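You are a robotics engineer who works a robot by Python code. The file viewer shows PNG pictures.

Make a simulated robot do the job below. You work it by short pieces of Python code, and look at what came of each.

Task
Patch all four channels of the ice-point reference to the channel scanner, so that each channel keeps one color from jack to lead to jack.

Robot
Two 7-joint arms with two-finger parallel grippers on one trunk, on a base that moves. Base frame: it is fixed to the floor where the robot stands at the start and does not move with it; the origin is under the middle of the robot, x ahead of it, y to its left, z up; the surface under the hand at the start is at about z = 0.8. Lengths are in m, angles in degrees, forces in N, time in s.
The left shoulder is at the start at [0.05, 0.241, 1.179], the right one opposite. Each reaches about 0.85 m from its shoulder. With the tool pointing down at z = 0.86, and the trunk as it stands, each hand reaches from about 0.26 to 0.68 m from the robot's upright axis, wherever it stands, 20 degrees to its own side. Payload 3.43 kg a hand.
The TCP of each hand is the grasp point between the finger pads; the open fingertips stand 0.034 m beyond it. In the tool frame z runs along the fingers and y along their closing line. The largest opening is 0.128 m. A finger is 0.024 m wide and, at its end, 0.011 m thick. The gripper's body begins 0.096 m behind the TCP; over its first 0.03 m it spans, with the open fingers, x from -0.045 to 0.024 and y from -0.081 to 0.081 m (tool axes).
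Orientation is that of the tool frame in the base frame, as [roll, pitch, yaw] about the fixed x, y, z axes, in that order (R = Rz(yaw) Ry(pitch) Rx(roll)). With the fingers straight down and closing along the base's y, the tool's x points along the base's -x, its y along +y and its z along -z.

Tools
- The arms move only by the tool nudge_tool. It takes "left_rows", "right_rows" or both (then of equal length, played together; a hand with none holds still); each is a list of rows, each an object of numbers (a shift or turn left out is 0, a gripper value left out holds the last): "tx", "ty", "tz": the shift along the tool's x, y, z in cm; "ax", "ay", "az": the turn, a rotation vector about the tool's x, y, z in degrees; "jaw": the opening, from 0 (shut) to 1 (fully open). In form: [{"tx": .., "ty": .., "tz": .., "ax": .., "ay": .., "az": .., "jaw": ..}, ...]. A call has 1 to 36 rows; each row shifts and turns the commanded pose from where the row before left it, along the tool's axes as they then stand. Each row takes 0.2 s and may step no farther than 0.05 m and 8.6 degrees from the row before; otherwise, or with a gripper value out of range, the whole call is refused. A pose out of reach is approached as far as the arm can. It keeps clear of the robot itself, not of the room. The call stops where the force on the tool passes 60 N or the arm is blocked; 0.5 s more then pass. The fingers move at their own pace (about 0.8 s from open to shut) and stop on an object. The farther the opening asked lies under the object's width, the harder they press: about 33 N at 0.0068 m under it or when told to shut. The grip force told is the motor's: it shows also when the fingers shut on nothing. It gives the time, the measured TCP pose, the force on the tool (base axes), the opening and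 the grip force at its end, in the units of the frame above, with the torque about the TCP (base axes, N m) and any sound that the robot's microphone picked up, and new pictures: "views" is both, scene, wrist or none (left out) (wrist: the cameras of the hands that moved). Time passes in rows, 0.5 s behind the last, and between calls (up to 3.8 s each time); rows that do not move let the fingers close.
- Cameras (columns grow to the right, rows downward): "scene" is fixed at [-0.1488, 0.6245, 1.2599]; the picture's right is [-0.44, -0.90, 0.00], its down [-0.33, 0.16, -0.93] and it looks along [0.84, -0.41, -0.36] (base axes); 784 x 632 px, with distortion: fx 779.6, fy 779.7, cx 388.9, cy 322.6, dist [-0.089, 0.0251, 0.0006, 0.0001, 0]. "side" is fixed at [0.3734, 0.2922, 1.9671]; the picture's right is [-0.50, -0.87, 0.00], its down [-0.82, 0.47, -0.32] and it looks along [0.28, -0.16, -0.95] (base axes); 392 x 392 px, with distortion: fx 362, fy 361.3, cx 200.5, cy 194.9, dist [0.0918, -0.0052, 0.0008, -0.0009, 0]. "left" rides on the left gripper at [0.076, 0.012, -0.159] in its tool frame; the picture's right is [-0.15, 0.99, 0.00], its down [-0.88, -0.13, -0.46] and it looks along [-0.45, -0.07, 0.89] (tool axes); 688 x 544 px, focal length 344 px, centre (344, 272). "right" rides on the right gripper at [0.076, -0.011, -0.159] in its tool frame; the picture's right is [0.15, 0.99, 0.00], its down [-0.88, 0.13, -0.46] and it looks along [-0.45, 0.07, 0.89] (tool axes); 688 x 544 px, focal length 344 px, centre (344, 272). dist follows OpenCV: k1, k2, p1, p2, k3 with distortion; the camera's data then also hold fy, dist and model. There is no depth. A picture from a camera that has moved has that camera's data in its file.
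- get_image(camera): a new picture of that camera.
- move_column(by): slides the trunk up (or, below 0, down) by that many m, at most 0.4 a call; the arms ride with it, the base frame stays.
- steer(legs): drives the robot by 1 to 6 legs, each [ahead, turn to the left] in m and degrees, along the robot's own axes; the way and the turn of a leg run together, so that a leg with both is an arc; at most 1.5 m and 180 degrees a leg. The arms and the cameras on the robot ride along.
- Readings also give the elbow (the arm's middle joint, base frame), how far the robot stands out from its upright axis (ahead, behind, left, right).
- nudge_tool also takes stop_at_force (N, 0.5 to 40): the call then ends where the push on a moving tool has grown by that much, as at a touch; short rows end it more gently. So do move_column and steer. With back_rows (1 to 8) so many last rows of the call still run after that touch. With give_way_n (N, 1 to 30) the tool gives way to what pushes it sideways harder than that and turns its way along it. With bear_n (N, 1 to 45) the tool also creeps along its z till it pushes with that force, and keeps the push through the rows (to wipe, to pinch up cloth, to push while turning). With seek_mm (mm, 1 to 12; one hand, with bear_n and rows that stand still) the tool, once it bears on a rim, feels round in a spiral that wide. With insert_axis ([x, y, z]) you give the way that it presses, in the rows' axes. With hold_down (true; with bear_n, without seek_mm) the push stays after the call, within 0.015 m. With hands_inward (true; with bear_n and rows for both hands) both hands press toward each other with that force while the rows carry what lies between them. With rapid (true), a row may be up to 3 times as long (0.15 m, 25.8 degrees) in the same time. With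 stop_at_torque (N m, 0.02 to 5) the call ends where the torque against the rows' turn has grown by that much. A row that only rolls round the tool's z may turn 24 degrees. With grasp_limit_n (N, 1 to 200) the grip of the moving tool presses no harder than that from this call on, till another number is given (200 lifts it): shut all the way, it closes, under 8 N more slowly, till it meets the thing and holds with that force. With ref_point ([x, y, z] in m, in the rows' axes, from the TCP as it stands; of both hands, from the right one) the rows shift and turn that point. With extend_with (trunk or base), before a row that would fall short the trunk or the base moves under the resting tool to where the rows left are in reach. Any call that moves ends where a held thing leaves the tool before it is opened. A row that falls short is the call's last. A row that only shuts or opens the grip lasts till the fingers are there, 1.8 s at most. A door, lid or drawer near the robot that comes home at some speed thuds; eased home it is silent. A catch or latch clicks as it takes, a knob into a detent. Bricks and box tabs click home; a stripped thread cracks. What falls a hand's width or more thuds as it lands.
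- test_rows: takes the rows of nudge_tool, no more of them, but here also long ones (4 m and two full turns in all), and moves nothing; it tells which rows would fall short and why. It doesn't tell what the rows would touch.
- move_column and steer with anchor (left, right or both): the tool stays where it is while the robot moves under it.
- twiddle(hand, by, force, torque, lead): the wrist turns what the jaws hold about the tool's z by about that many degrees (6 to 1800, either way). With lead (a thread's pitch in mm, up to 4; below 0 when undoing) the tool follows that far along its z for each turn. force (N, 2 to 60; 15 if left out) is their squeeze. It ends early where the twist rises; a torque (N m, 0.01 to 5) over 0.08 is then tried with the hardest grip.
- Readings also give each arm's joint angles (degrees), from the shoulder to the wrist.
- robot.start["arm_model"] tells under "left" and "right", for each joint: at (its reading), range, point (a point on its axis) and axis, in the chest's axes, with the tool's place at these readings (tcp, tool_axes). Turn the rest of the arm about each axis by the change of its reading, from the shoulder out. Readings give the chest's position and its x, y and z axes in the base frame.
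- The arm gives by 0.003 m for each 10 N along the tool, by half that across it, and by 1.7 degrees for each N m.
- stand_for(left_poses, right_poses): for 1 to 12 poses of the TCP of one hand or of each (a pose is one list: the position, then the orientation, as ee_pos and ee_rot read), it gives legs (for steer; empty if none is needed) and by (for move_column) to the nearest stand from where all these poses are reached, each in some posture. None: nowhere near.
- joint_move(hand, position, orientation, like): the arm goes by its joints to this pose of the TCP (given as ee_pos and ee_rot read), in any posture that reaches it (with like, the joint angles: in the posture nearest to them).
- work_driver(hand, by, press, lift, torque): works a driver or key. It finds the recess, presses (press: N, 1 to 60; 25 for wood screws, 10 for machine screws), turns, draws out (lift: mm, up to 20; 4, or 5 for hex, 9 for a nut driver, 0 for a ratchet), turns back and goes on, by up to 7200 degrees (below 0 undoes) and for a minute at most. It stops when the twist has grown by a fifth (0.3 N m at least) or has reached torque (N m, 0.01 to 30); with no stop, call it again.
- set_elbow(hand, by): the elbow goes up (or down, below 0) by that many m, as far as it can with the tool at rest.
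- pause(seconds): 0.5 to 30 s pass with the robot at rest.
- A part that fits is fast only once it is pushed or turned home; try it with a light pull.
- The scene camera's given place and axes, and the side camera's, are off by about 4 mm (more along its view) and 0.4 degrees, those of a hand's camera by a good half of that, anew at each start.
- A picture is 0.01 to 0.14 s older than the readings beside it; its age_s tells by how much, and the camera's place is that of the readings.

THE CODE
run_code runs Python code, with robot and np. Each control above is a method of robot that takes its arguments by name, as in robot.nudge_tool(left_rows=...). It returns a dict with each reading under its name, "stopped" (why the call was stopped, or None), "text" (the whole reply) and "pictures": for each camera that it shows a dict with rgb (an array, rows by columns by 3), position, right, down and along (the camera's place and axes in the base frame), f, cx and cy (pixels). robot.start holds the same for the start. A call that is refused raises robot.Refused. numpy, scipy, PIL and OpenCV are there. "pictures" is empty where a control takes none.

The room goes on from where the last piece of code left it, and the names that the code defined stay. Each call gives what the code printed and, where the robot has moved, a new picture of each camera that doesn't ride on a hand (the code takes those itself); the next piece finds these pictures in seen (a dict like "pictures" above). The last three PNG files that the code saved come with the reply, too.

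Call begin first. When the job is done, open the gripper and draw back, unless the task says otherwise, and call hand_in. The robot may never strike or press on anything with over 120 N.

Request:
begin()

```text
The code runs in /workdir/runs/start0.
time: 0.0
left_ee_pos: [0.3236, 0.1845, 1.1495]
left_ee_rot: [-179.8, -0.1, -180.0]
left_ft_force: [-0.7, -1.2, 0.2]
left_moment: [-0.03, 0.0, 0.01]
left_grip_width: 0.1283
left_gripper_force: 0.0
left_joint angles: [120.9, 48.0, -82.8, 118.2, 123.5, -105.3, 76.2]
left_elbow: [0.239, 0.4594, 1.2945]
right_ee_pos: [0.4872, -0.0669, 1.0957]
right_ee_rot: [-179.9, 0.0, -180.0]
right_ft_force: [0.1, 0.2, 0.4]
right_moment: [-0.05, 0.01, -0.02]
right_grip_width: 0.128
right_gripper_force: 0.0
right_joint angles: [111.6, 18.4, -93.6, 79.5, -70.4, 96.9, -118.4]
right_elbow: [0.3314, -0.3184, 1.2871]
trunk travel left (down, up): [-0.35, 0.051]
robot x, y, heading: [-0.002, -0.0026, -0.1]
stands out: [0.534, 0.28, 0.52, 0.383]
chest position: [0.0004, -0.0001, 1.18]
chest axes: [[1.0, 0.0, 0.0], [0.0, 1.0, 0.0], [0.0, 0.0, 1.0]]
at 0 s; pictures: scene, side
```

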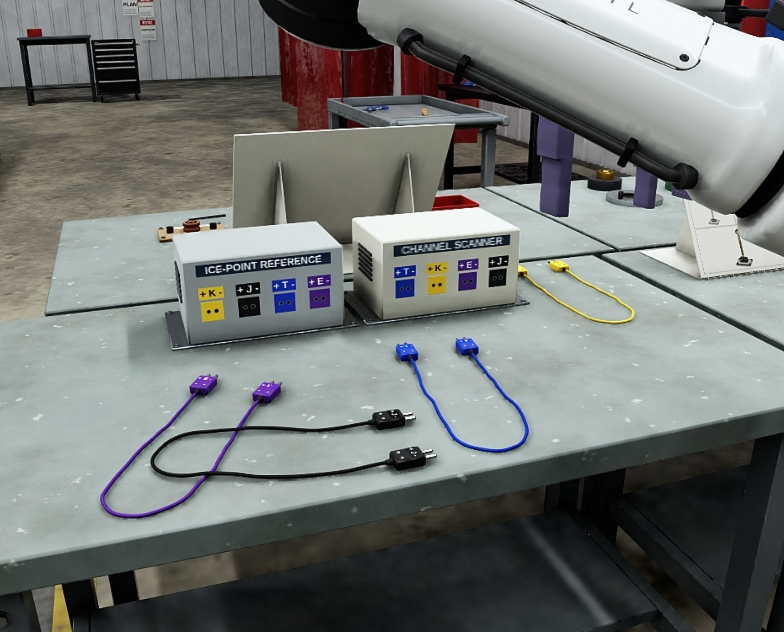

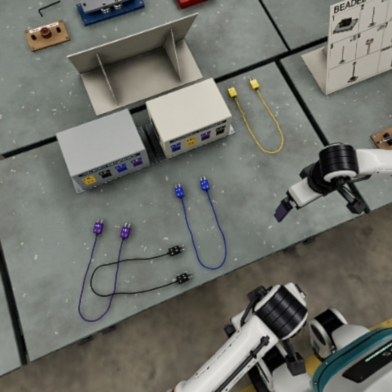

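```python
import numpy as np, cv2
from PIL import Image
print(robot.start.keys())
print({k:v for k,v in robot.start.items() if k not in('pictures','text')})
P={}
for c in ['scene','side','left','right']:
    r=robot.get_image(camera=c)
    P[c]=r['pictures'][c]
    print(c,{k:v for k,v in P[c].items() if k!='rgb'})
Image.fromarray(P['left']['rgb']).save('l.png')
Image.fromarray(P['right']['rgb']).save('r.png')
Image.fromarray(P['scene']['rgb'][180:540,80:660]).resize((1740,1080),Image.LANCZOS).save('s.png')
```

```text
dict_keys(['stopped', 'text', 'time', 'left_ee_pos', 'left_ee_rot', 'left_ft_force', 'left_moment', 'left_grip_width', 'left_gripper_force', 'left_joint angles', 'left_elbow', 'right_ee_pos', 'right_ee_rot', 'right_ft_force', 'right_moment', 'right_grip_width', 'right_gripper_force', 'right_joint angles', 'right_elbow', 'trunk travel left (down, up)', 'robot x, y, heading', 'stands out', 'chest position', 'chest axes', 'pictures', 'arm_model'])
{'stopped': None, 'time': 0.0, 'left_ee_pos': [0.3236, 0.1845, 1.1495], 'left_ee_rot': [-179.8, -0.1, -180.0], 'left_ft_force': [-0.7, -1.2, 0.2], 'left_moment': [-0.03, 0.0, 0.01], 'left_grip_width': 0.1283, 'left_gripper_force': 0.0, 'left_joint angles': [120.9, 48.0, -82.8, 118.2, 123.5, -105.3, 76.2], 'left_elbow': [0.239, 0.4594, 1.2945], 'right_ee_pos': [0.4872, -0.0669, 1.0957], 'right_ee_rot': [-179.9, 0.0, -180.0], 'right_ft_force': [0.1, 0.2, 0.4], 'right_moment': [-0.05, 0.01, -0.02], 'right_grip_width': 0.128, 'right_gripper_force': 0.0, 'right_joint angles': [111.6, 18.4, -93.6, 79.5, -70.4, 96.9, -118.4], 'right_elbow': [0.3314, -0.3184, 1.2871], 'trunk travel left (down, up)': [-0.35, 0.051], 'robot x, y, heading': [-0.002, -0.0026, -0.1], 'stands out': [0.534, 0.28, 0.52, 0.383], 'chest position': [0.0004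, -0.0001, 1.18], 'chest axes': [[1.0, 0.0, 0.0], [0.0, 1.0, 0.0], [0.0, 0.0, 1.0]], 'arm_model': {'left': {'at': [120.86, 48.01, -82.8, 118.18, 123.54, -105.3, 76.18], 'range': [[-66.0, 170.0], [-23.0, 147.0], [-147.0, 147.0], [2.0, 144.0], [-164.0, 164.0], [-115.0, 115.0], [-172.0, 172.0]], 'point': [[0.05, 0.1767, 0.0], [0.05, 0.2411, 0.0], [0.1034, 0.3103, 0.0319], [0.2394, 0.4583, 0.1161], [0.277, 0.3753, 0.1523], [0.3239, 0.1843, 0.2066], [0.3239, 0.1842, 0.1516]], 'axis': [[0.0, -1.0, 0.0], [-0.5129, 0.0, 0.8584], [-0.5743, -0.7433, -0.3431], [0.5889, -0.0839, -0.8038], [-0.2301, 0.936, -0.2663], [-0.9711, -0.2386, 0.0008], [0.0002, 0.0026, 1.0]], 'slides': [False, False, False, False, False, False, False], 'tcp': [0.3239, 0.1837, -0.0294], 'tool_axes': [[-1.0, 0.0002, 0.0002], [0.0002, 1.0, -0.0026], [-0.0002, -0.0026, -1.0]]}, 'right': {'at': [111.58, 18.42, -93.56, 79.49, -70.43, 96.92, -118.37], 'range': [[-66.0, 170.0], [-23.0, 147.0], [-147.0, 147.0], [2.0, 144.0], [-164.0, 164.0], [-115.0, 115.0], [-172.0, 172.0]], 'point': [[0.05, -0.1768, 0.0], [0.05, -0.2412, 0.0], [0.1321, -0.2705, 0.0325], [0.3298, -0.3202, 0.1093], [0.3913, -0.246, 0.1276], [0.4875, -0.0678, 0.1522], [0.4875, -0.0678, 0.0972]], 'axis': [[0.0, -1.0, 0.0], [0.3678, 0.0, -0.9299], [0.8823, -0.316, 0.3489], [-0.3488, 0.059, 0.9353], [0.4717, 0.8734, 0.1208], [-0.8799, 0.4752, 0.0], [0.0001, 0.0003, -1.0]], 'slides': [False, False, False, False, False, False, False], 'tcp': [0.4876, -0.0678, -0.0838], 'tool_axes': [[-1.0, 0.0, -0.0001], [0.0, 1.0, 0.0003], [0.0001, 0.0003, -1.0]]}}}
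scene {'position': array([-0.1488,  0.6245,  1.2599]), 'right': array([-0.4392, -0.8984,  0.    ]), 'down': array([-0.3274,  0.1601, -0.9312]), 'along': array([ 0.8366, -0.409 , -0.3644]), 'f': 779.6, 'cx': 388.9, 'cy': 322.6, 'fy': 779.7, 'dist': array([-0.089 ,  0.0251,  0.0006,  0.0001,  0.    ]), 'model': 'radial', 'age_s': 0.049}
side {'position': array([0.3734, 0.2922, 1.9671]), 'right': array([-0.4958, -0.8685,  0.    ]), 'down': array([-0.8223,  0.4694, -0.3215]), 'along': array([ 0.2792, -0.1594, -0.9469]), 'f': 362.0, 'cx': 200.5, 'cy': 194.9, 'fy': 361.3, 'dist': array([ 0.0918, -0.0052,  0.0008, -0.0009,  0.    ]), 'model': 'radial', 'age_s': 0.069}
left {'position': array([0.2483, 0.1971, 1.3089]), 'right': array([ 0.1463,  0.9892, -0.0016]), 'down': array([ 0.8808, -0.1296,  0.4554]), 'along': array([ 0.4503, -0.0681, -0.8903]), 'f': 343.7, 'cx': 344.0, 'cy': 272.0, 'age_s': 0.047}
right {'position': array([ 0.4106, -0.0788,  1.2549]), 'right': array([-0.1462,  0.9892,  0.0014]), 'down': array([0.8801, 0.1294, 0.4568]), 'along': array([ 0.4518,  0.0682, -0.8896]), 'f': 343.7, 'cx': 344.0, 'cy': 272.0, 'age_s': 0.022}
at 0 s; pictures: l.png, r.png, s.png
```

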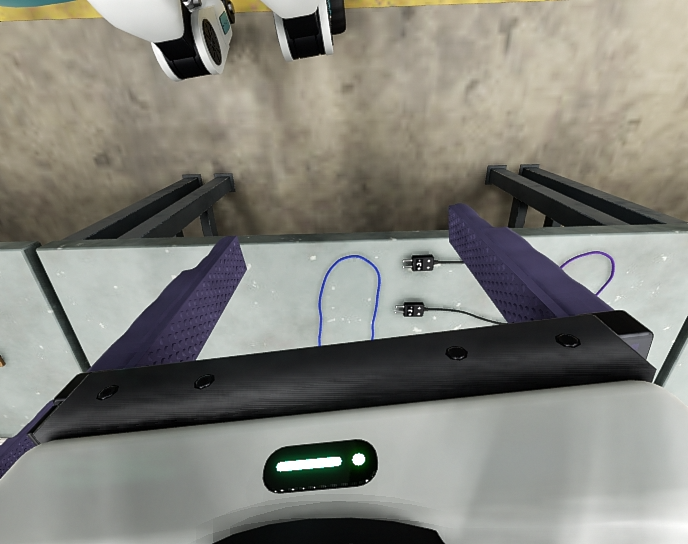

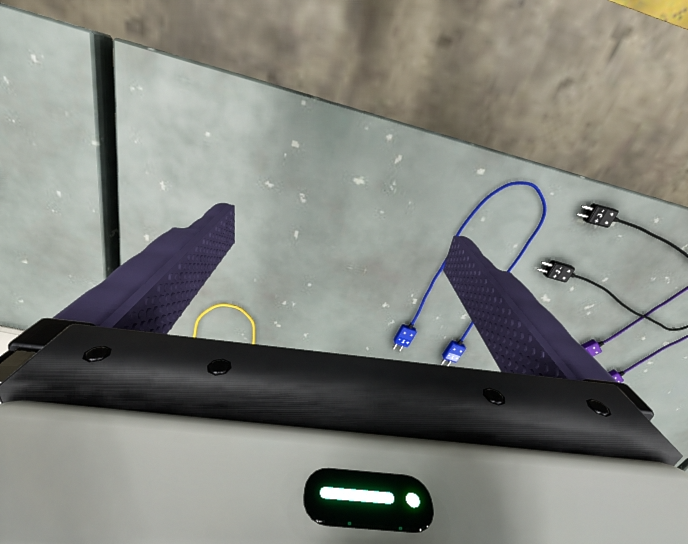

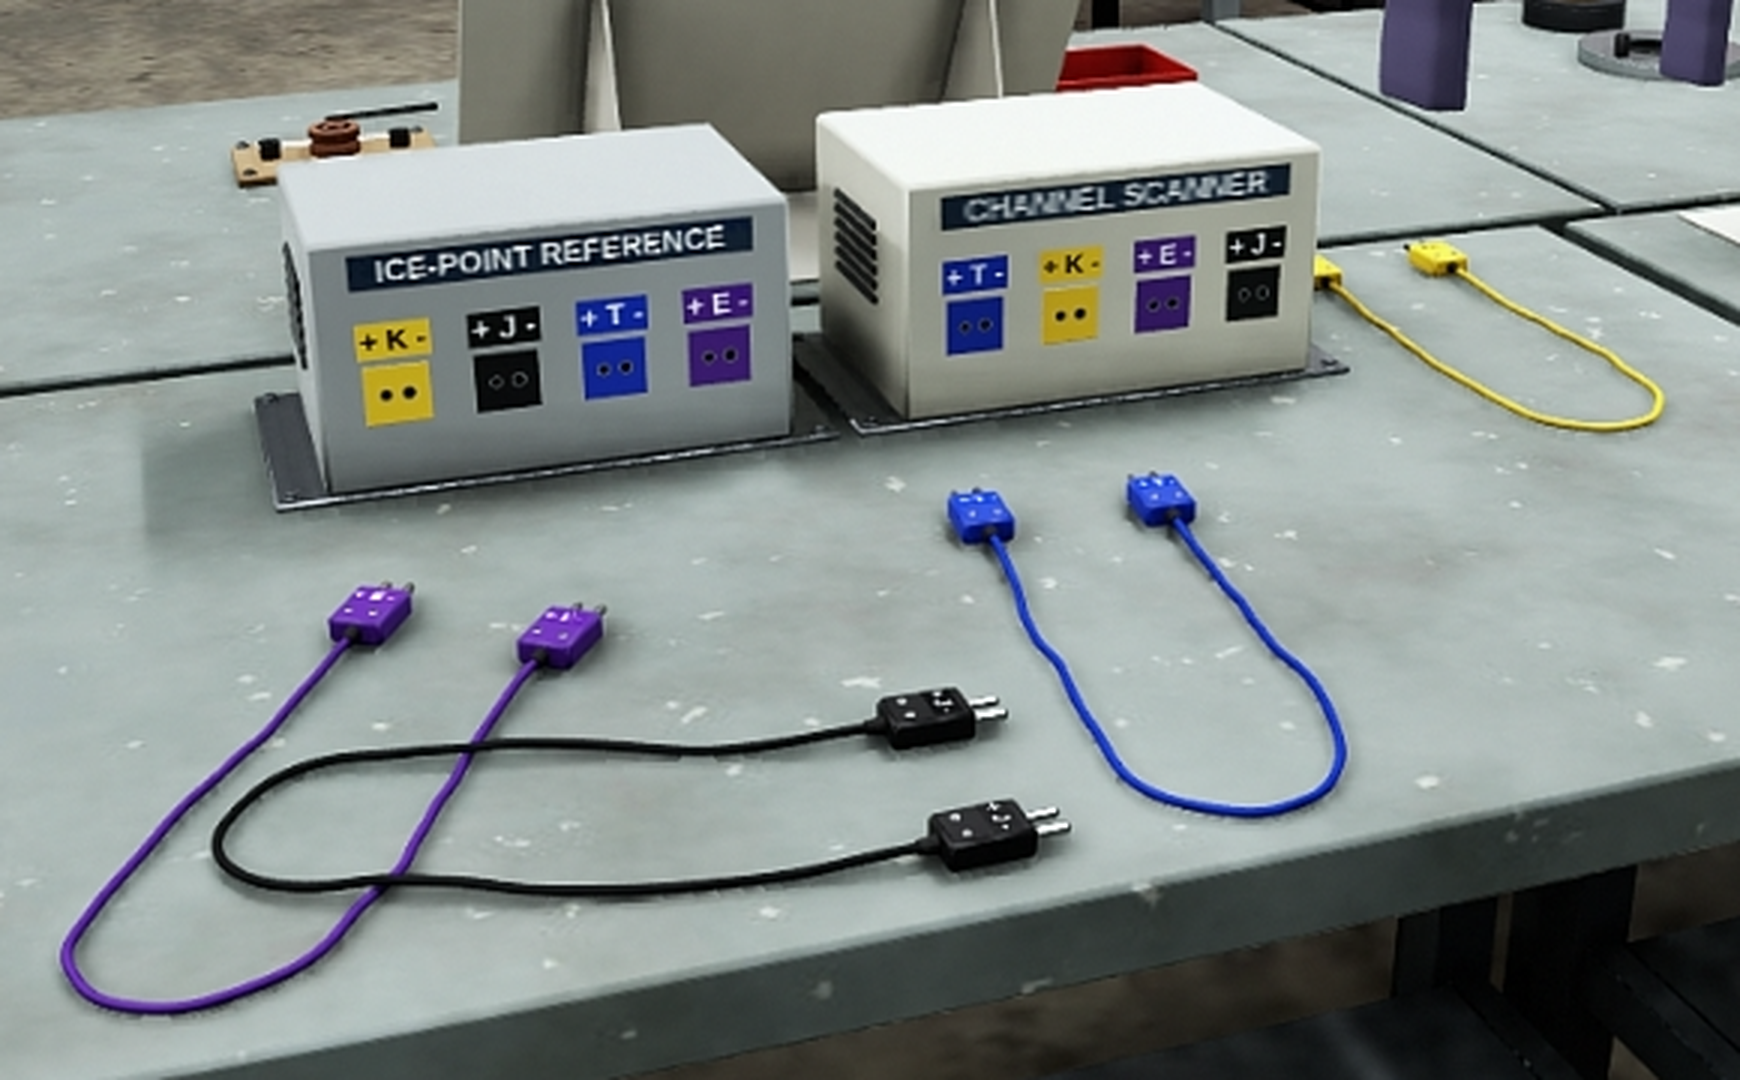

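```python
from scipy.spatial.transform import Rotation as Rot
def Kmat(p): return np.array([[p['f'],0,p['cx']],[0,p.get('fy',p['f']),p['cy']],[0,0,1.]])
def Rc(p): return np.array([p['right'],p['down'],p['along']])
def ray(p,u,v):
    d=p.get('dist',None)
    x=cv2.undistortPoints(np.array([[[u,v]]],float),Kmat(p),None if d is None else np.array(d,float))[0,0]
    r=Rc(p).T@np.array([x[0],x[1],1.]); return np.array(p['position']),r/np.linalg.norm(r)
def onz(p,u,v,z):
    o,r=ray(p,u,v); return o+r*(z-o[2])/r[2]
def proj(p,X):
    X=np.atleast_2d(np.array(X,float)); Xc=(X-np.array(p['position']))@Rc(p).T
    d=p.get('dist',None)
    uv,_=cv2.projectPoints(Xc,np.zeros(3),np.zeros(3),Kmat(p),np.zeros(5) if d is None else np.array(d,float))
    return uv[:,0]
def tri(obs):
    A=np.zeros((3,3));b=np.zeros(3)
    rs=[ray(*o) for o in obs]
    for o,r in rs:
        M=np.eye(3)-np.outer(r,r);A+=M;b+=M@o
    X=np.linalg.solve(A,b)
    return X,[round(float(np.linalg.norm(np.cross(X-o,r))),4) for o,r in rs]
def crop(p,x0,y0,x1,y1,s,name,grid=0):
    im=Image.fromarray(p['rgb'][y0:y1,x0:x1]).resize(((x1-x0)*s,(y1-y0)*s),Image.BICUBIC)
    if grid:
        from PIL import ImageDraw
        d=ImageDraw.Draw(im)
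        for x in range((x0//grid+1)*grid,x1,grid):
            d.line([((x-x0+.5)*s,0),((x-x0+.5)*s,8)],fill=(255,0,0)); d.text(((x-x0+.5)*s+2,8),str(x),fill=(255,0,0))
        for y in range((y0//grid+1)*grid,y1,grid):
            d.line([(0,(y-y0+.5)*s),(8,(y-y0+.5)*s)],fill=(255,0,0)); d.text((10,(y-y0+.5)*s-4),str(y),fill=(255,0,0))
    im.save(name)
np.set_printoptions(precision=4,suppress=True)
crop(P['side'],40,60,300,330,5,'a.png',20)
S=P['scene'];T=P['side']
pts={'refK':((212,311),(90,180)),'refJ':((249,307),(105,174)),'refT':((285,302),(121,168)),'refE':((320,298),(137,162)),
'scT':((405,288),(175,147)),'scK':((437,285),(190,141)),'scE':((467,281),(205,136)),'scJ':((498,277),(220,130)),
'p1':((203,384),(98,227)),'p2':((267,392),(125,231)),'k1':((388,419),(174,250)),'k2':((407,458),(182,278)),'b1':((407,351),(179,191)),'b2':((467,346),(204,184)),'y2':((559,266),(254,85))}
for k,(a,b) in pts.items(): print(k,*tri([(S,*a),(T,*b)]))
```

```text
refK [0.9207 0.3908 0.8622] [0.0009, 0.0009]
refJ [0.9154 0.3384 0.8619] [0.0029, 0.0029]
refT [0.9084 0.2843 0.8634] [0.0028, 0.0028]
refE [0.9023 0.2298 0.863 ] [0.0022, 0.0022]
scT [0.8879 0.0933 0.863 ] [0.0035, 0.0035]
scK [0.8833 0.0381 0.8612] [0.0035, 0.0035]
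scE [ 0.8743 -0.014   0.863 ] [0.0023, 0.0023]
scJ [ 0.8683 -0.0698  0.8636] [0.0023, 0.0023]
p1 [0.7822 0.4407 0.8146] [0.0001, 0.0001]
p2 [0.7274 0.3712 0.8126] [0.0005, 0.0005]
k1 [0.5938 0.2632 0.8129] [0.0005, 0.0005]
k2 [0.5049 0.2831 0.8126] [0.0002, 0.0002]
b1 [0.7601 0.1531 0.8159] [0.0016, 0.0016]
b2 [0.7398 0.0664 0.8152] [0.0026, 0.0026]
y2 [ 0.9845 -0.2876  0.8207] [0.003, 0.003]
at 0 s; pictures: a.png
```

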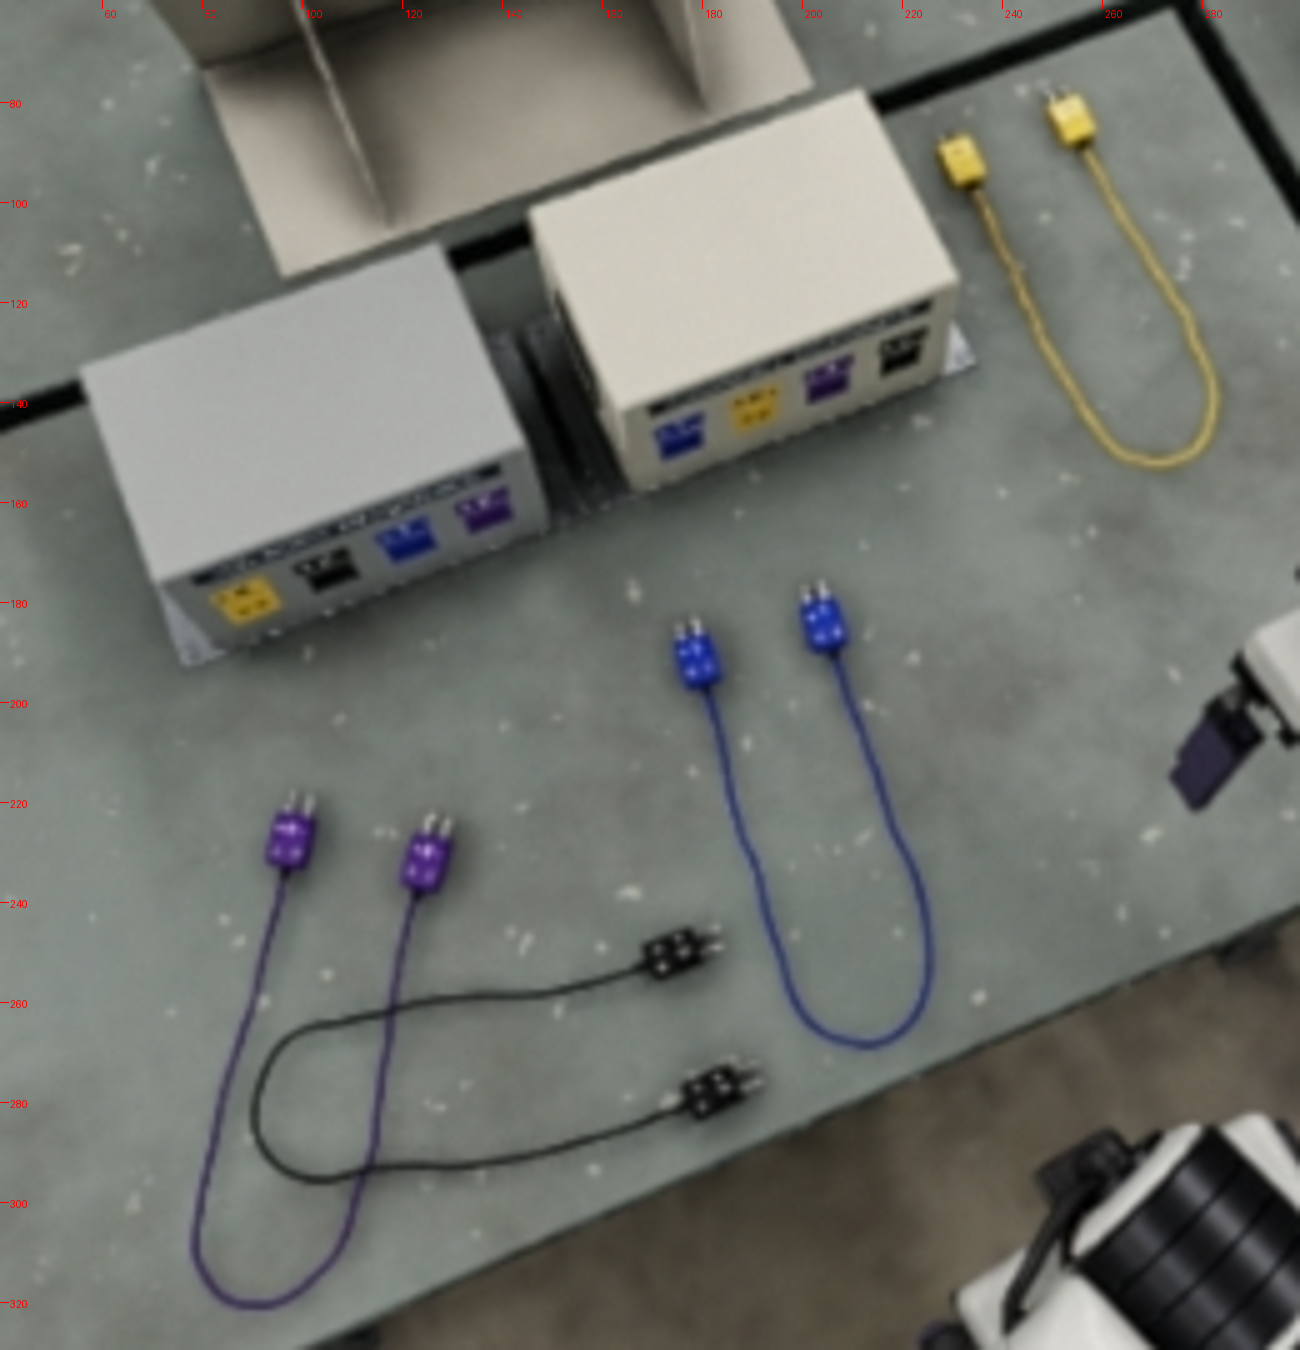

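```python
L=P['left'];Rr=P['right']
for uv in [(40,248),(300,242),(650,232)]: print('edge L',onz(L,*uv,0.8))
for uv in [(115,40),(400,125),(680,203)]: print('edge R',onz(Rr,*uv,0.8))
for uv in [(0,565),(400,487),(780,408)]: print('edge S',onz(S,*uv,0.8))
for uv in [(192,176),(224,176),(495,168),(528,167)]: print('foot',onz(L,*uv,0.0))
for uv in [(180,80),(305,59)]: print('wheel',onz(L,*uv,0.0),onz(L,*uv,0.1),onz(L,*uv,0.2))
# box corners
for k,(a,b) in {'refTL':((183,263),(71.5,176)),'refTR':((342,245),(144,148)),'scTL':((383,243),(164,141)),'scTR':((519,230),(231,115))}.items(): print(k,*tri([(S,*a),(T,*b)]))
def Rtool(yaw,tilt):
    R0=np.diag([-1.,1,-1])
    return Rot.from_euler('z',yaw,degrees=True).as_matrix()@Rot.from_euler('y',-tilt,degrees=True).as_matrix()@R0
def eul(R): return list(Rot.from_matrix(R).as_euler('xyz',degrees=True))
print(Rtool(0,30))
for tilt in (15,25,35,45):
    lp=[[0.90,0.395,0.885]+eul(Rtool(-6.5,tilt)),[0.88,0.23,0.885]+eul(Rtool(-6.5,tilt))]
    rp=[[0.87,0.095,0.885]+eul(Rtool(-6.5,tilt)),[0.85,-0.07,0.885]+eul(Rtool(-6.5,tilt)),[0.97,-0.29,0.83]+eul(Rtool(0,tilt))]
    r=robot.stand_for(left_poses=lp,right_poses=rp); print(tilt,r['text'] if r else r)
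crop(P['side'],200,230,392,392,5,'a.png',20)
```

```text
edge L [ 0.3917 -0.3192  0.8   ]
edge L [0.4424 0.0967 0.8   ]
edge L [0.5058 0.643  0.8   ]
edge R [ 0.3936 -0.3361  0.8   ]
edge R [ 0.4322 -0.0058  0.8   ]
edge R [0.472  0.3897 0.8   ]
edge S [0.5161 0.6966 0.8   ]
edge S [0.4746 0.3067 0.8   ]
edge S [ 0.4152 -0.2118  0.8   ]
foot [ 0.428  -0.4071  0.    ]
foot [ 0.4455 -0.2885  0.    ]
foot [0.5639 0.7133 0.    ]
foot [0.578  0.8337 0.    ]
wheel [ 0.1207 -0.3381  0.    ] [ 0.1304 -0.2972  0.1   ] [ 0.1402 -0.2563  0.2   ]
wheel [0.1231 0.0854 0.    ] [0.1326 0.094  0.1   ] [0.1422 0.1025 0.2   ]
refTL [0.9209 0.426  0.9403] [0.0009, 0.0009]
refTR [0.8954 0.1943 0.9438] [0.0019, 0.0019]
scTL [0.8881 0.129  0.9406] [0.0013, 0.0013]
scTR [ 0.8627 -0.1027  0.9407] [0.002, 0.002]
[[-0.866  0.     0.5  ]
 [ 0.     1.     0.   ]
 [-0.5    0.    -0.866]]
15 legs: None
by: None
25 legs: [[0.0, 26.6], [0.3354, 0.0], [0.0, -26.6]]
by: -0.1
35 legs: [[0.0, 26.6], [0.3354, 0.0], [0.0, -26.6]]
by: -0.1
45 legs: [[0.0, 26.6], [0.3354, 0.0], [0.0, -26.6]]
by: -0.1
at 0 s; pictures: scene, side, a.png
```

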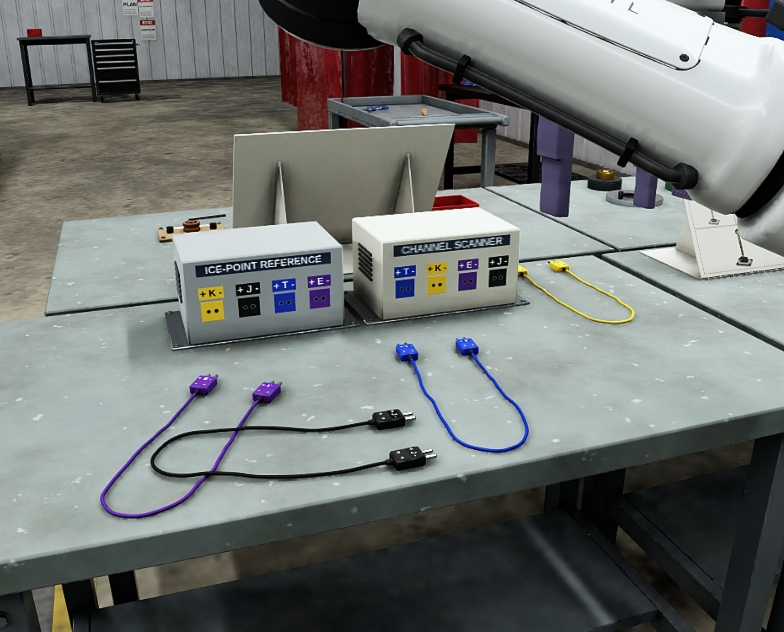

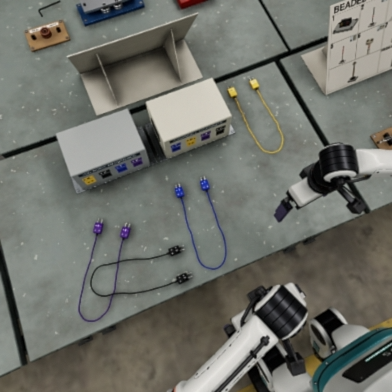

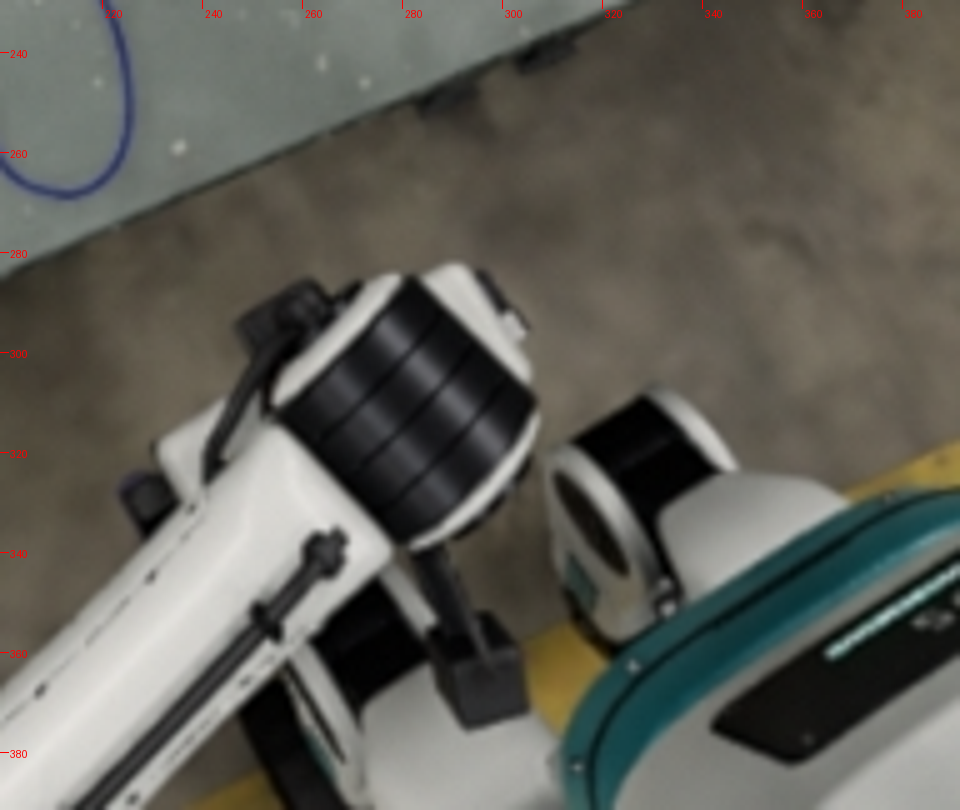

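```python
print(tri([(L,190,72),(T,322,313)]))
print(tri([(L,305,52),(T,258,356)]))
print(tri([(L,210,42),(T,318,335)]))
crop(L,60,0,400,120,4,'a.png',20)
crop(S,0,420,784,632,2,'b.png',40)
for z in (0.1,0.15,0.2,0.25,0.3): print(z,onz(S,300,585,z),onz(S,560,513,z),onz(S,655,625,z))
am=robot.start['arm_model']
def fk(hand,q):
    m=am[hand]; R=np.eye(3); t=np.zeros(3); pts=[]
    for i in range(7):
        a=np.array(m['axis'][i]);p=np.array(m['point'][i])
        pts.append(R@p+t)
        Ri=Rot.from_rotvec(a/np.linalg.norm(a)*np.radians(q[i]-m['at'][i])).as_matrix()
        t=R@(p-Ri@p)+t; R=R@Ri
    return R@np.array(m['tcp'])+t, R@np.array(m['tool_axes']).T, pts
print(fk('left',am['left']['at']))
p=np.array(am['left']['point']); print(np.linalg.norm(p[3]-p[1]),np.linalg.norm(p[5]-p[3]))
```

```text
(array([ 0.1454, -0.1598,  0.3616]), [0.0021, 0.0021])
(array([0.155 , 0.1476, 0.4605]), [0.0203, 0.0203])
(array([ 0.0923, -0.091 ,  0.3733]), [0.0024, 0.0024])
0.1 [1.1725 0.1971 0.1   ] [ 1.1377 -0.486   0.1   ] [ 0.7262 -0.4176  0.1   ]
0.15 [1.1156 0.2155 0.15  ] [ 1.0823 -0.4381  0.15  ] [ 0.6885 -0.3727  0.15  ]
0.2 [1.0586 0.2339 0.2   ] [ 1.0268 -0.3903  0.2   ] [ 0.6508 -0.3278  0.2   ]
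0.25 [1.0016 0.2523 0.25  ] [ 0.9714 -0.3424  0.25  ] [ 0.613  -0.2828  0.25  ]
0.3 [0.9447 0.2708 0.3   ] [ 0.9159 -0.2945  0.3   ] [ 0.5753 -0.2379  0.3   ]
(array([ 0.3239,  0.1837, -0.0294]), array([[-1.    ,  0.0002, -0.0002],
       [ 0.0002,  1.    , -0.0026],
       [ 0.0002, -0.0026, -1.    ]]), [array([0.05  , 0.1767, 0.    ]), array([0.05  , 0.2411, 0.    ]), array([0.1034, 0.3103, 0.0319]), array([0.2394, 0.4583, 0.1161]), array([0.277 , 0.3753, 0.1523]), array([0.3239, 0.1843, 0.2066]), array([0.3239, 0.1842, 0.1516])])
0.31068860616379224 0.3006767367123702
at 0 s; pictures: a.png, b.png
```

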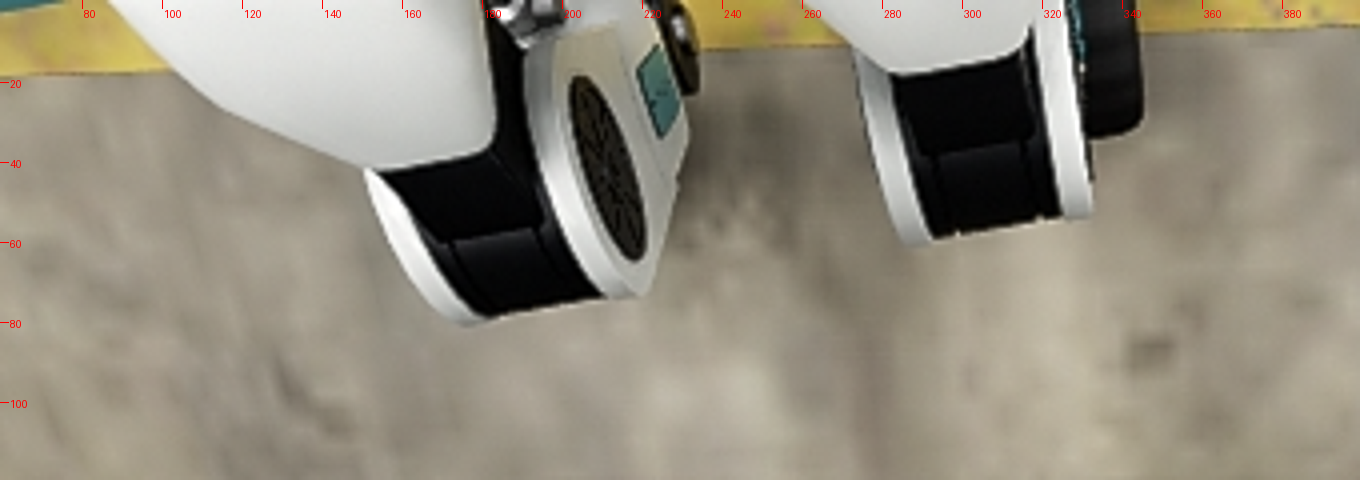

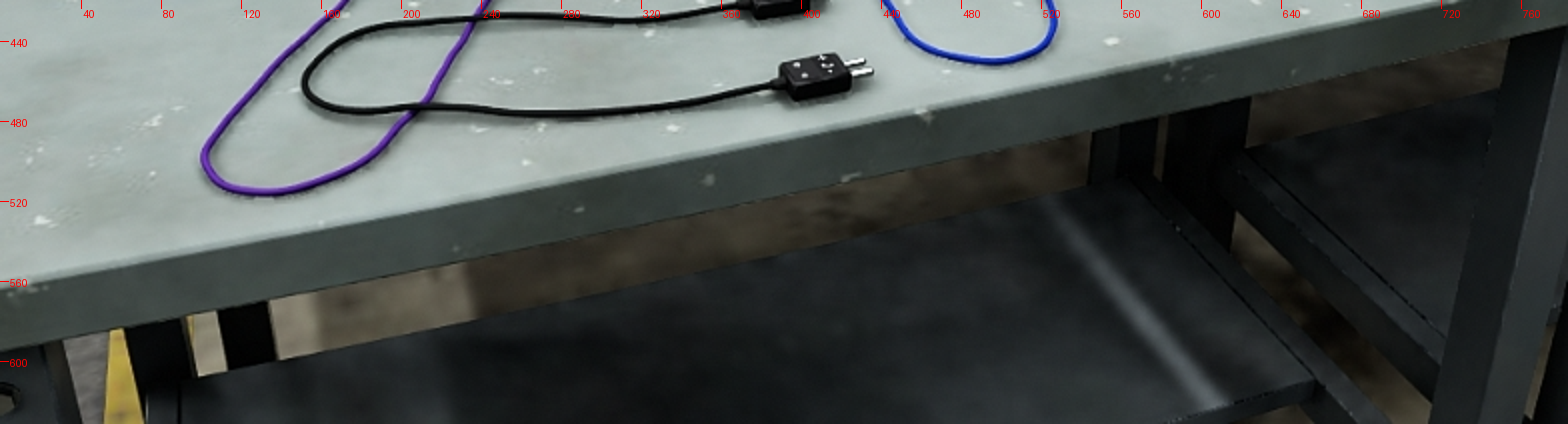

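```python
r=robot.steer(legs=[[0,31],[0.233,0],[0,-37.5]])
print(r['text'])
```

```text
time: 5.3
left_ee_pos: [0.5406, 0.2676, 1.1497]
left_ee_rot: [180.0, 0.0, 173.9]
left_ft_force: [1.2, -0.9, -0.9]
left_moment: [0.0, 0.02, 0.01]
left_grip_width: 0.1283
left_gripper_force: 0.0
left_joint angles: [120.8, 48.0, -82.7, 118.2, 123.6, -105.3, 76.2]
left_elbow: [0.4876, 0.5508, 1.2942]
right_ee_pos: [0.6767, -0.0009, 1.0941]
right_ee_rot: [-180.0, 0.0, 173.9]
right_ft_force: [0.1, -0.5, 0.7]
right_moment: [0.01, 0.0, 0.02]
right_grip_width: 0.128
right_gripper_force: 0.0
right_joint angles: [111.5, 18.5, -93.5, 79.5, -70.5, 97.0, -118.4]
right_elbow: [0.494, -0.2362, 1.2886]
trunk travel left (down, up): [-0.35, 0.051]
robot x, y, heading: [0.1981, 0.1226, -6.4]
stands out: [0.534, 0.28, 0.52, 0.383]
chest position: [0.1993, 0.1183, 1.1795]
chest axes: [[0.9944, -0.106, 0.0], [0.106, 0.9944, 0.0002], [0.0, -0.0002, 1.0]]
at 5 s; pictures: scene, side
```

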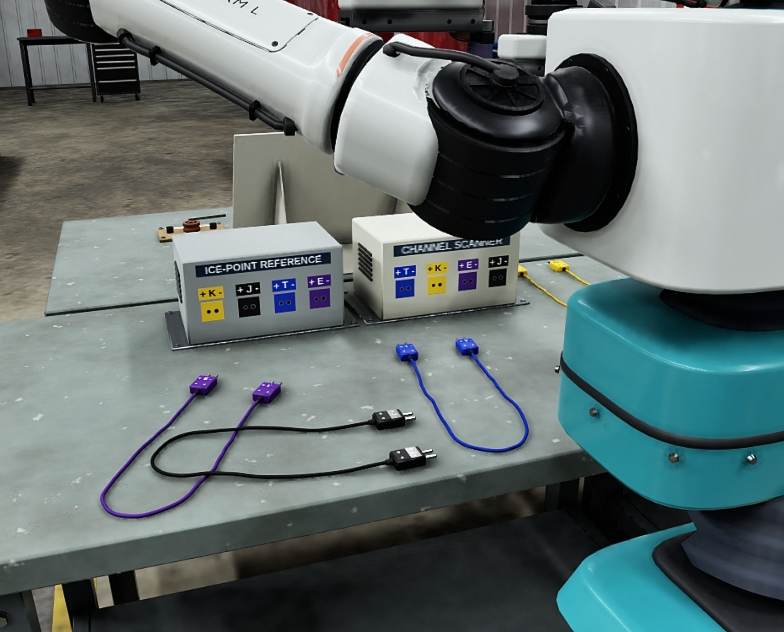

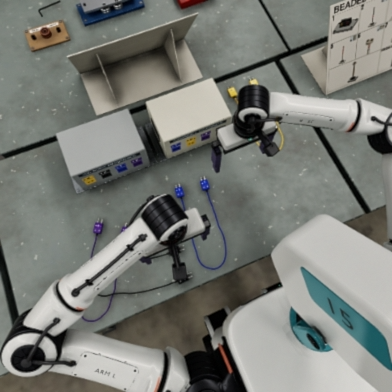

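```python
ST={'r':r}
def upd(r): ST['r']=r; return r
def pose(h,r=None):
    r=r or ST['r']
    return np.array(r[h+'_ee_pos']),Rot.from_euler('xyz',r[h+'_ee_rot'],degrees=True).as_matrix()
def mkrows(p0,R0,wps,step=0.025,astep=6.,jaw=None,n=None):
    rows=[]
    for (p1,R1) in wps:
        p1=np.array(p1,float); R1=R0 if R1 is None else R1
        rv=Rot.from_matrix(R0.T@R1).as_rotvec()
        N=n or max(1,int(np.ceil(np.linalg.norm(p1-p0)/step)),int(np.ceil(np.degrees(np.linalg.norm(rv))/astep)))
        R=R0
        for i in range(N):
            t=R.T@(p1-p0)/N*100; a=np.degrees(rv)/N
            row=dict(tx=float(t[0]),ty=float(t[1]),tz=float(t[2]),ax=float(a[0]),ay=float(a[1]),az=float(a[2]))
            if jaw is not None: row['jaw']=float(jaw)
            rows.append(row); R=R@Rot.from_rotvec(rv/N).as_matrix()
        p0,R0=p1,R1
    return rows
def brief(h,r=None):
    r=r or ST['r']
    ex=[l for l in r['text'].split('\n') if not any(l.startswith(k) for k in ('time','left_','right_','trunk','robot x','stands','chest','at '))]
    print(h,r[h+'_ee_pos'],r[h+'_ee_rot'],'F',r[h+'_ft_force'],'M',r[h+'_moment'],'w',r[h+'_grip_width'],r[h+'_gripper_force'],'stop:',r['stopped'],ex)
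def path(h,wps,step=0.025,astep=6.,jaw=None,n=None,quiet=False,**kw):
    p0,R0=pose(h); rows=mkrows(p0,R0,wps,step,astep,jaw,n)
    for i in range(0,len(rows),36):
        r=upd(robot.nudge_tool(**{h+'_rows':rows[i:i+36]},**kw))
        if r['stopped']: break
    if not quiet or r['stopped']: brief(h)
    return r
def goto(h,p,R=None,**kw): return path(h,[(p,R)],**kw)
def test(h,wps,step=0.04,astep=8):
    p0,R0=pose(h); rows=mkrows(p0,R0,wps,step,astep)
    t=robot.test_rows(**{h+'_rows':rows[:36]}); print(len(rows),t['text']); return t
def snap(c):
    r=robot.get_image(camera=c); p=r['pictures'][c]
    if c in('left','right'):
        if c+'_ee_pos' in r: upd(r)
        p['tp'],p['tR']=pose(c)
    return p
def save(p,name,s=1,flip=False):
    im=Image.fromarray(p['rgb'])
    if s!=1: im=im.resize((int(im.width*s),int(im.height*s)),Image.BICUBIC)
    if flip: im=im.rotate(180)
    im.save(name)
YAW=-6.5
U=np.array([np.cos(np.radians(YAW)),np.sin(np.radians(YAW)),0]); V=np.array([-U[1],U[0],0]); Z=np.array([0,0,1.])
test('left',[([0.80,0.32,0.97],Rtool(YAW,30))])
test('right',[([0.77,0.02,0.97],Rtool(YAW,30))])
print(robot.get_image(camera='left').keys())
```

```text
8 every row is in reach
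4 every row is in reach
dict_keys(['stopped', 'text', 'taken', 'pictures'])
at 5 s; pictures: scene, side
```

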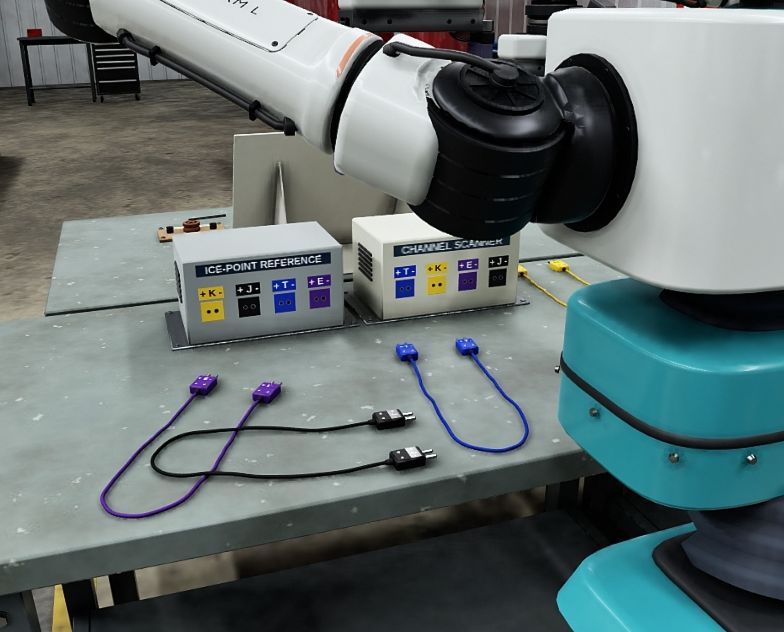

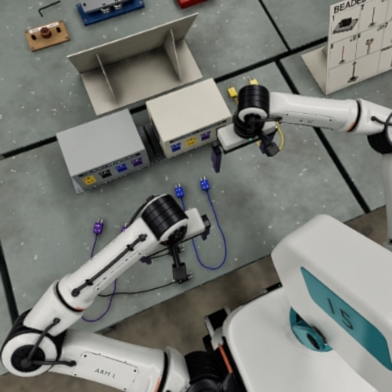

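```python
goto('left',[0.82,0.32,0.94],Rtool(YAW,30))
goto('right',[0.78,0.02,0.94],Rtool(YAW,30))
print(ST['r']['text'])
a=snap('left');b=snap('right')
save(a,'a.png',2,True);save(b,'b.png',2,True)
OBS={'L':[a],'R':[b]}
```

```text
left [0.819, 0.317, 0.9401] [-179.8, 29.9, 173.7] F [0.6, 0.0, -0.2] M [-0.01, 0.01, 0.0] w 0.1283 0.1 stop: None ["left joints allow a turn about the tool's z of: [230.0, -120.0]"]
right [0.7789, 0.0217, 0.9383] [179.9, 29.8, 173.6] F [-1.0, -0.7, -0.4] M [0.01, 0.03, 0.02] w 0.128 0.0 stop: None ["right joints allow a turn about the tool's z of: [300.0, -70.0]"]
time: 10.7
left_ee_pos: [0.8183, 0.3187, 0.9403]
left_ee_rot: [-179.7, 30.1, 173.7]
left_ft_force: [0.9, -0.8, 0.5]
left_moment: [-0.03, -0.01, 0.01]
left_grip_width: 0.1283
left_gripper_force: 0.1
left_joint angles: [91.4, 51.2, -98.1, 98.4, 65.9, -63.2, 54.1]
left_elbow: [0.5067, 0.5605, 1.1831]
right_ee_pos: [0.7789, 0.0217, 0.9383]
right_ee_rot: [179.9, 29.8, 173.6]
right_ft_force: [-1.0, -0.7, -0.4]
right_moment: [0.01, 0.03, 0.02]
right_grip_width: 0.128
right_gripper_force: 0.0
right_joint angles: [98.8, 14.6, -107.9, 87.0, -110.8, 67.2, -99.8]
right_elbow: [0.5188, -0.2148, 1.2221]
right joints allow a turn about the tool's z of: [300.0, -70.0]
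trunk travel left (down, up): [-0.35, 0.051]
robot x, y, heading: [0.1981, 0.1226, -6.4]
stands out: [0.623, 0.28, 0.536, 0.366]
chest position: [0.1993, 0.1186, 1.1795]
chest axes: [[0.9943, -0.1063, -0.0001], [0.1063, 0.9943, -0.0001], [0.0001, 0.0001, 1.0]]
at 11 s; pictures: scene, side, a.png, b.png
```

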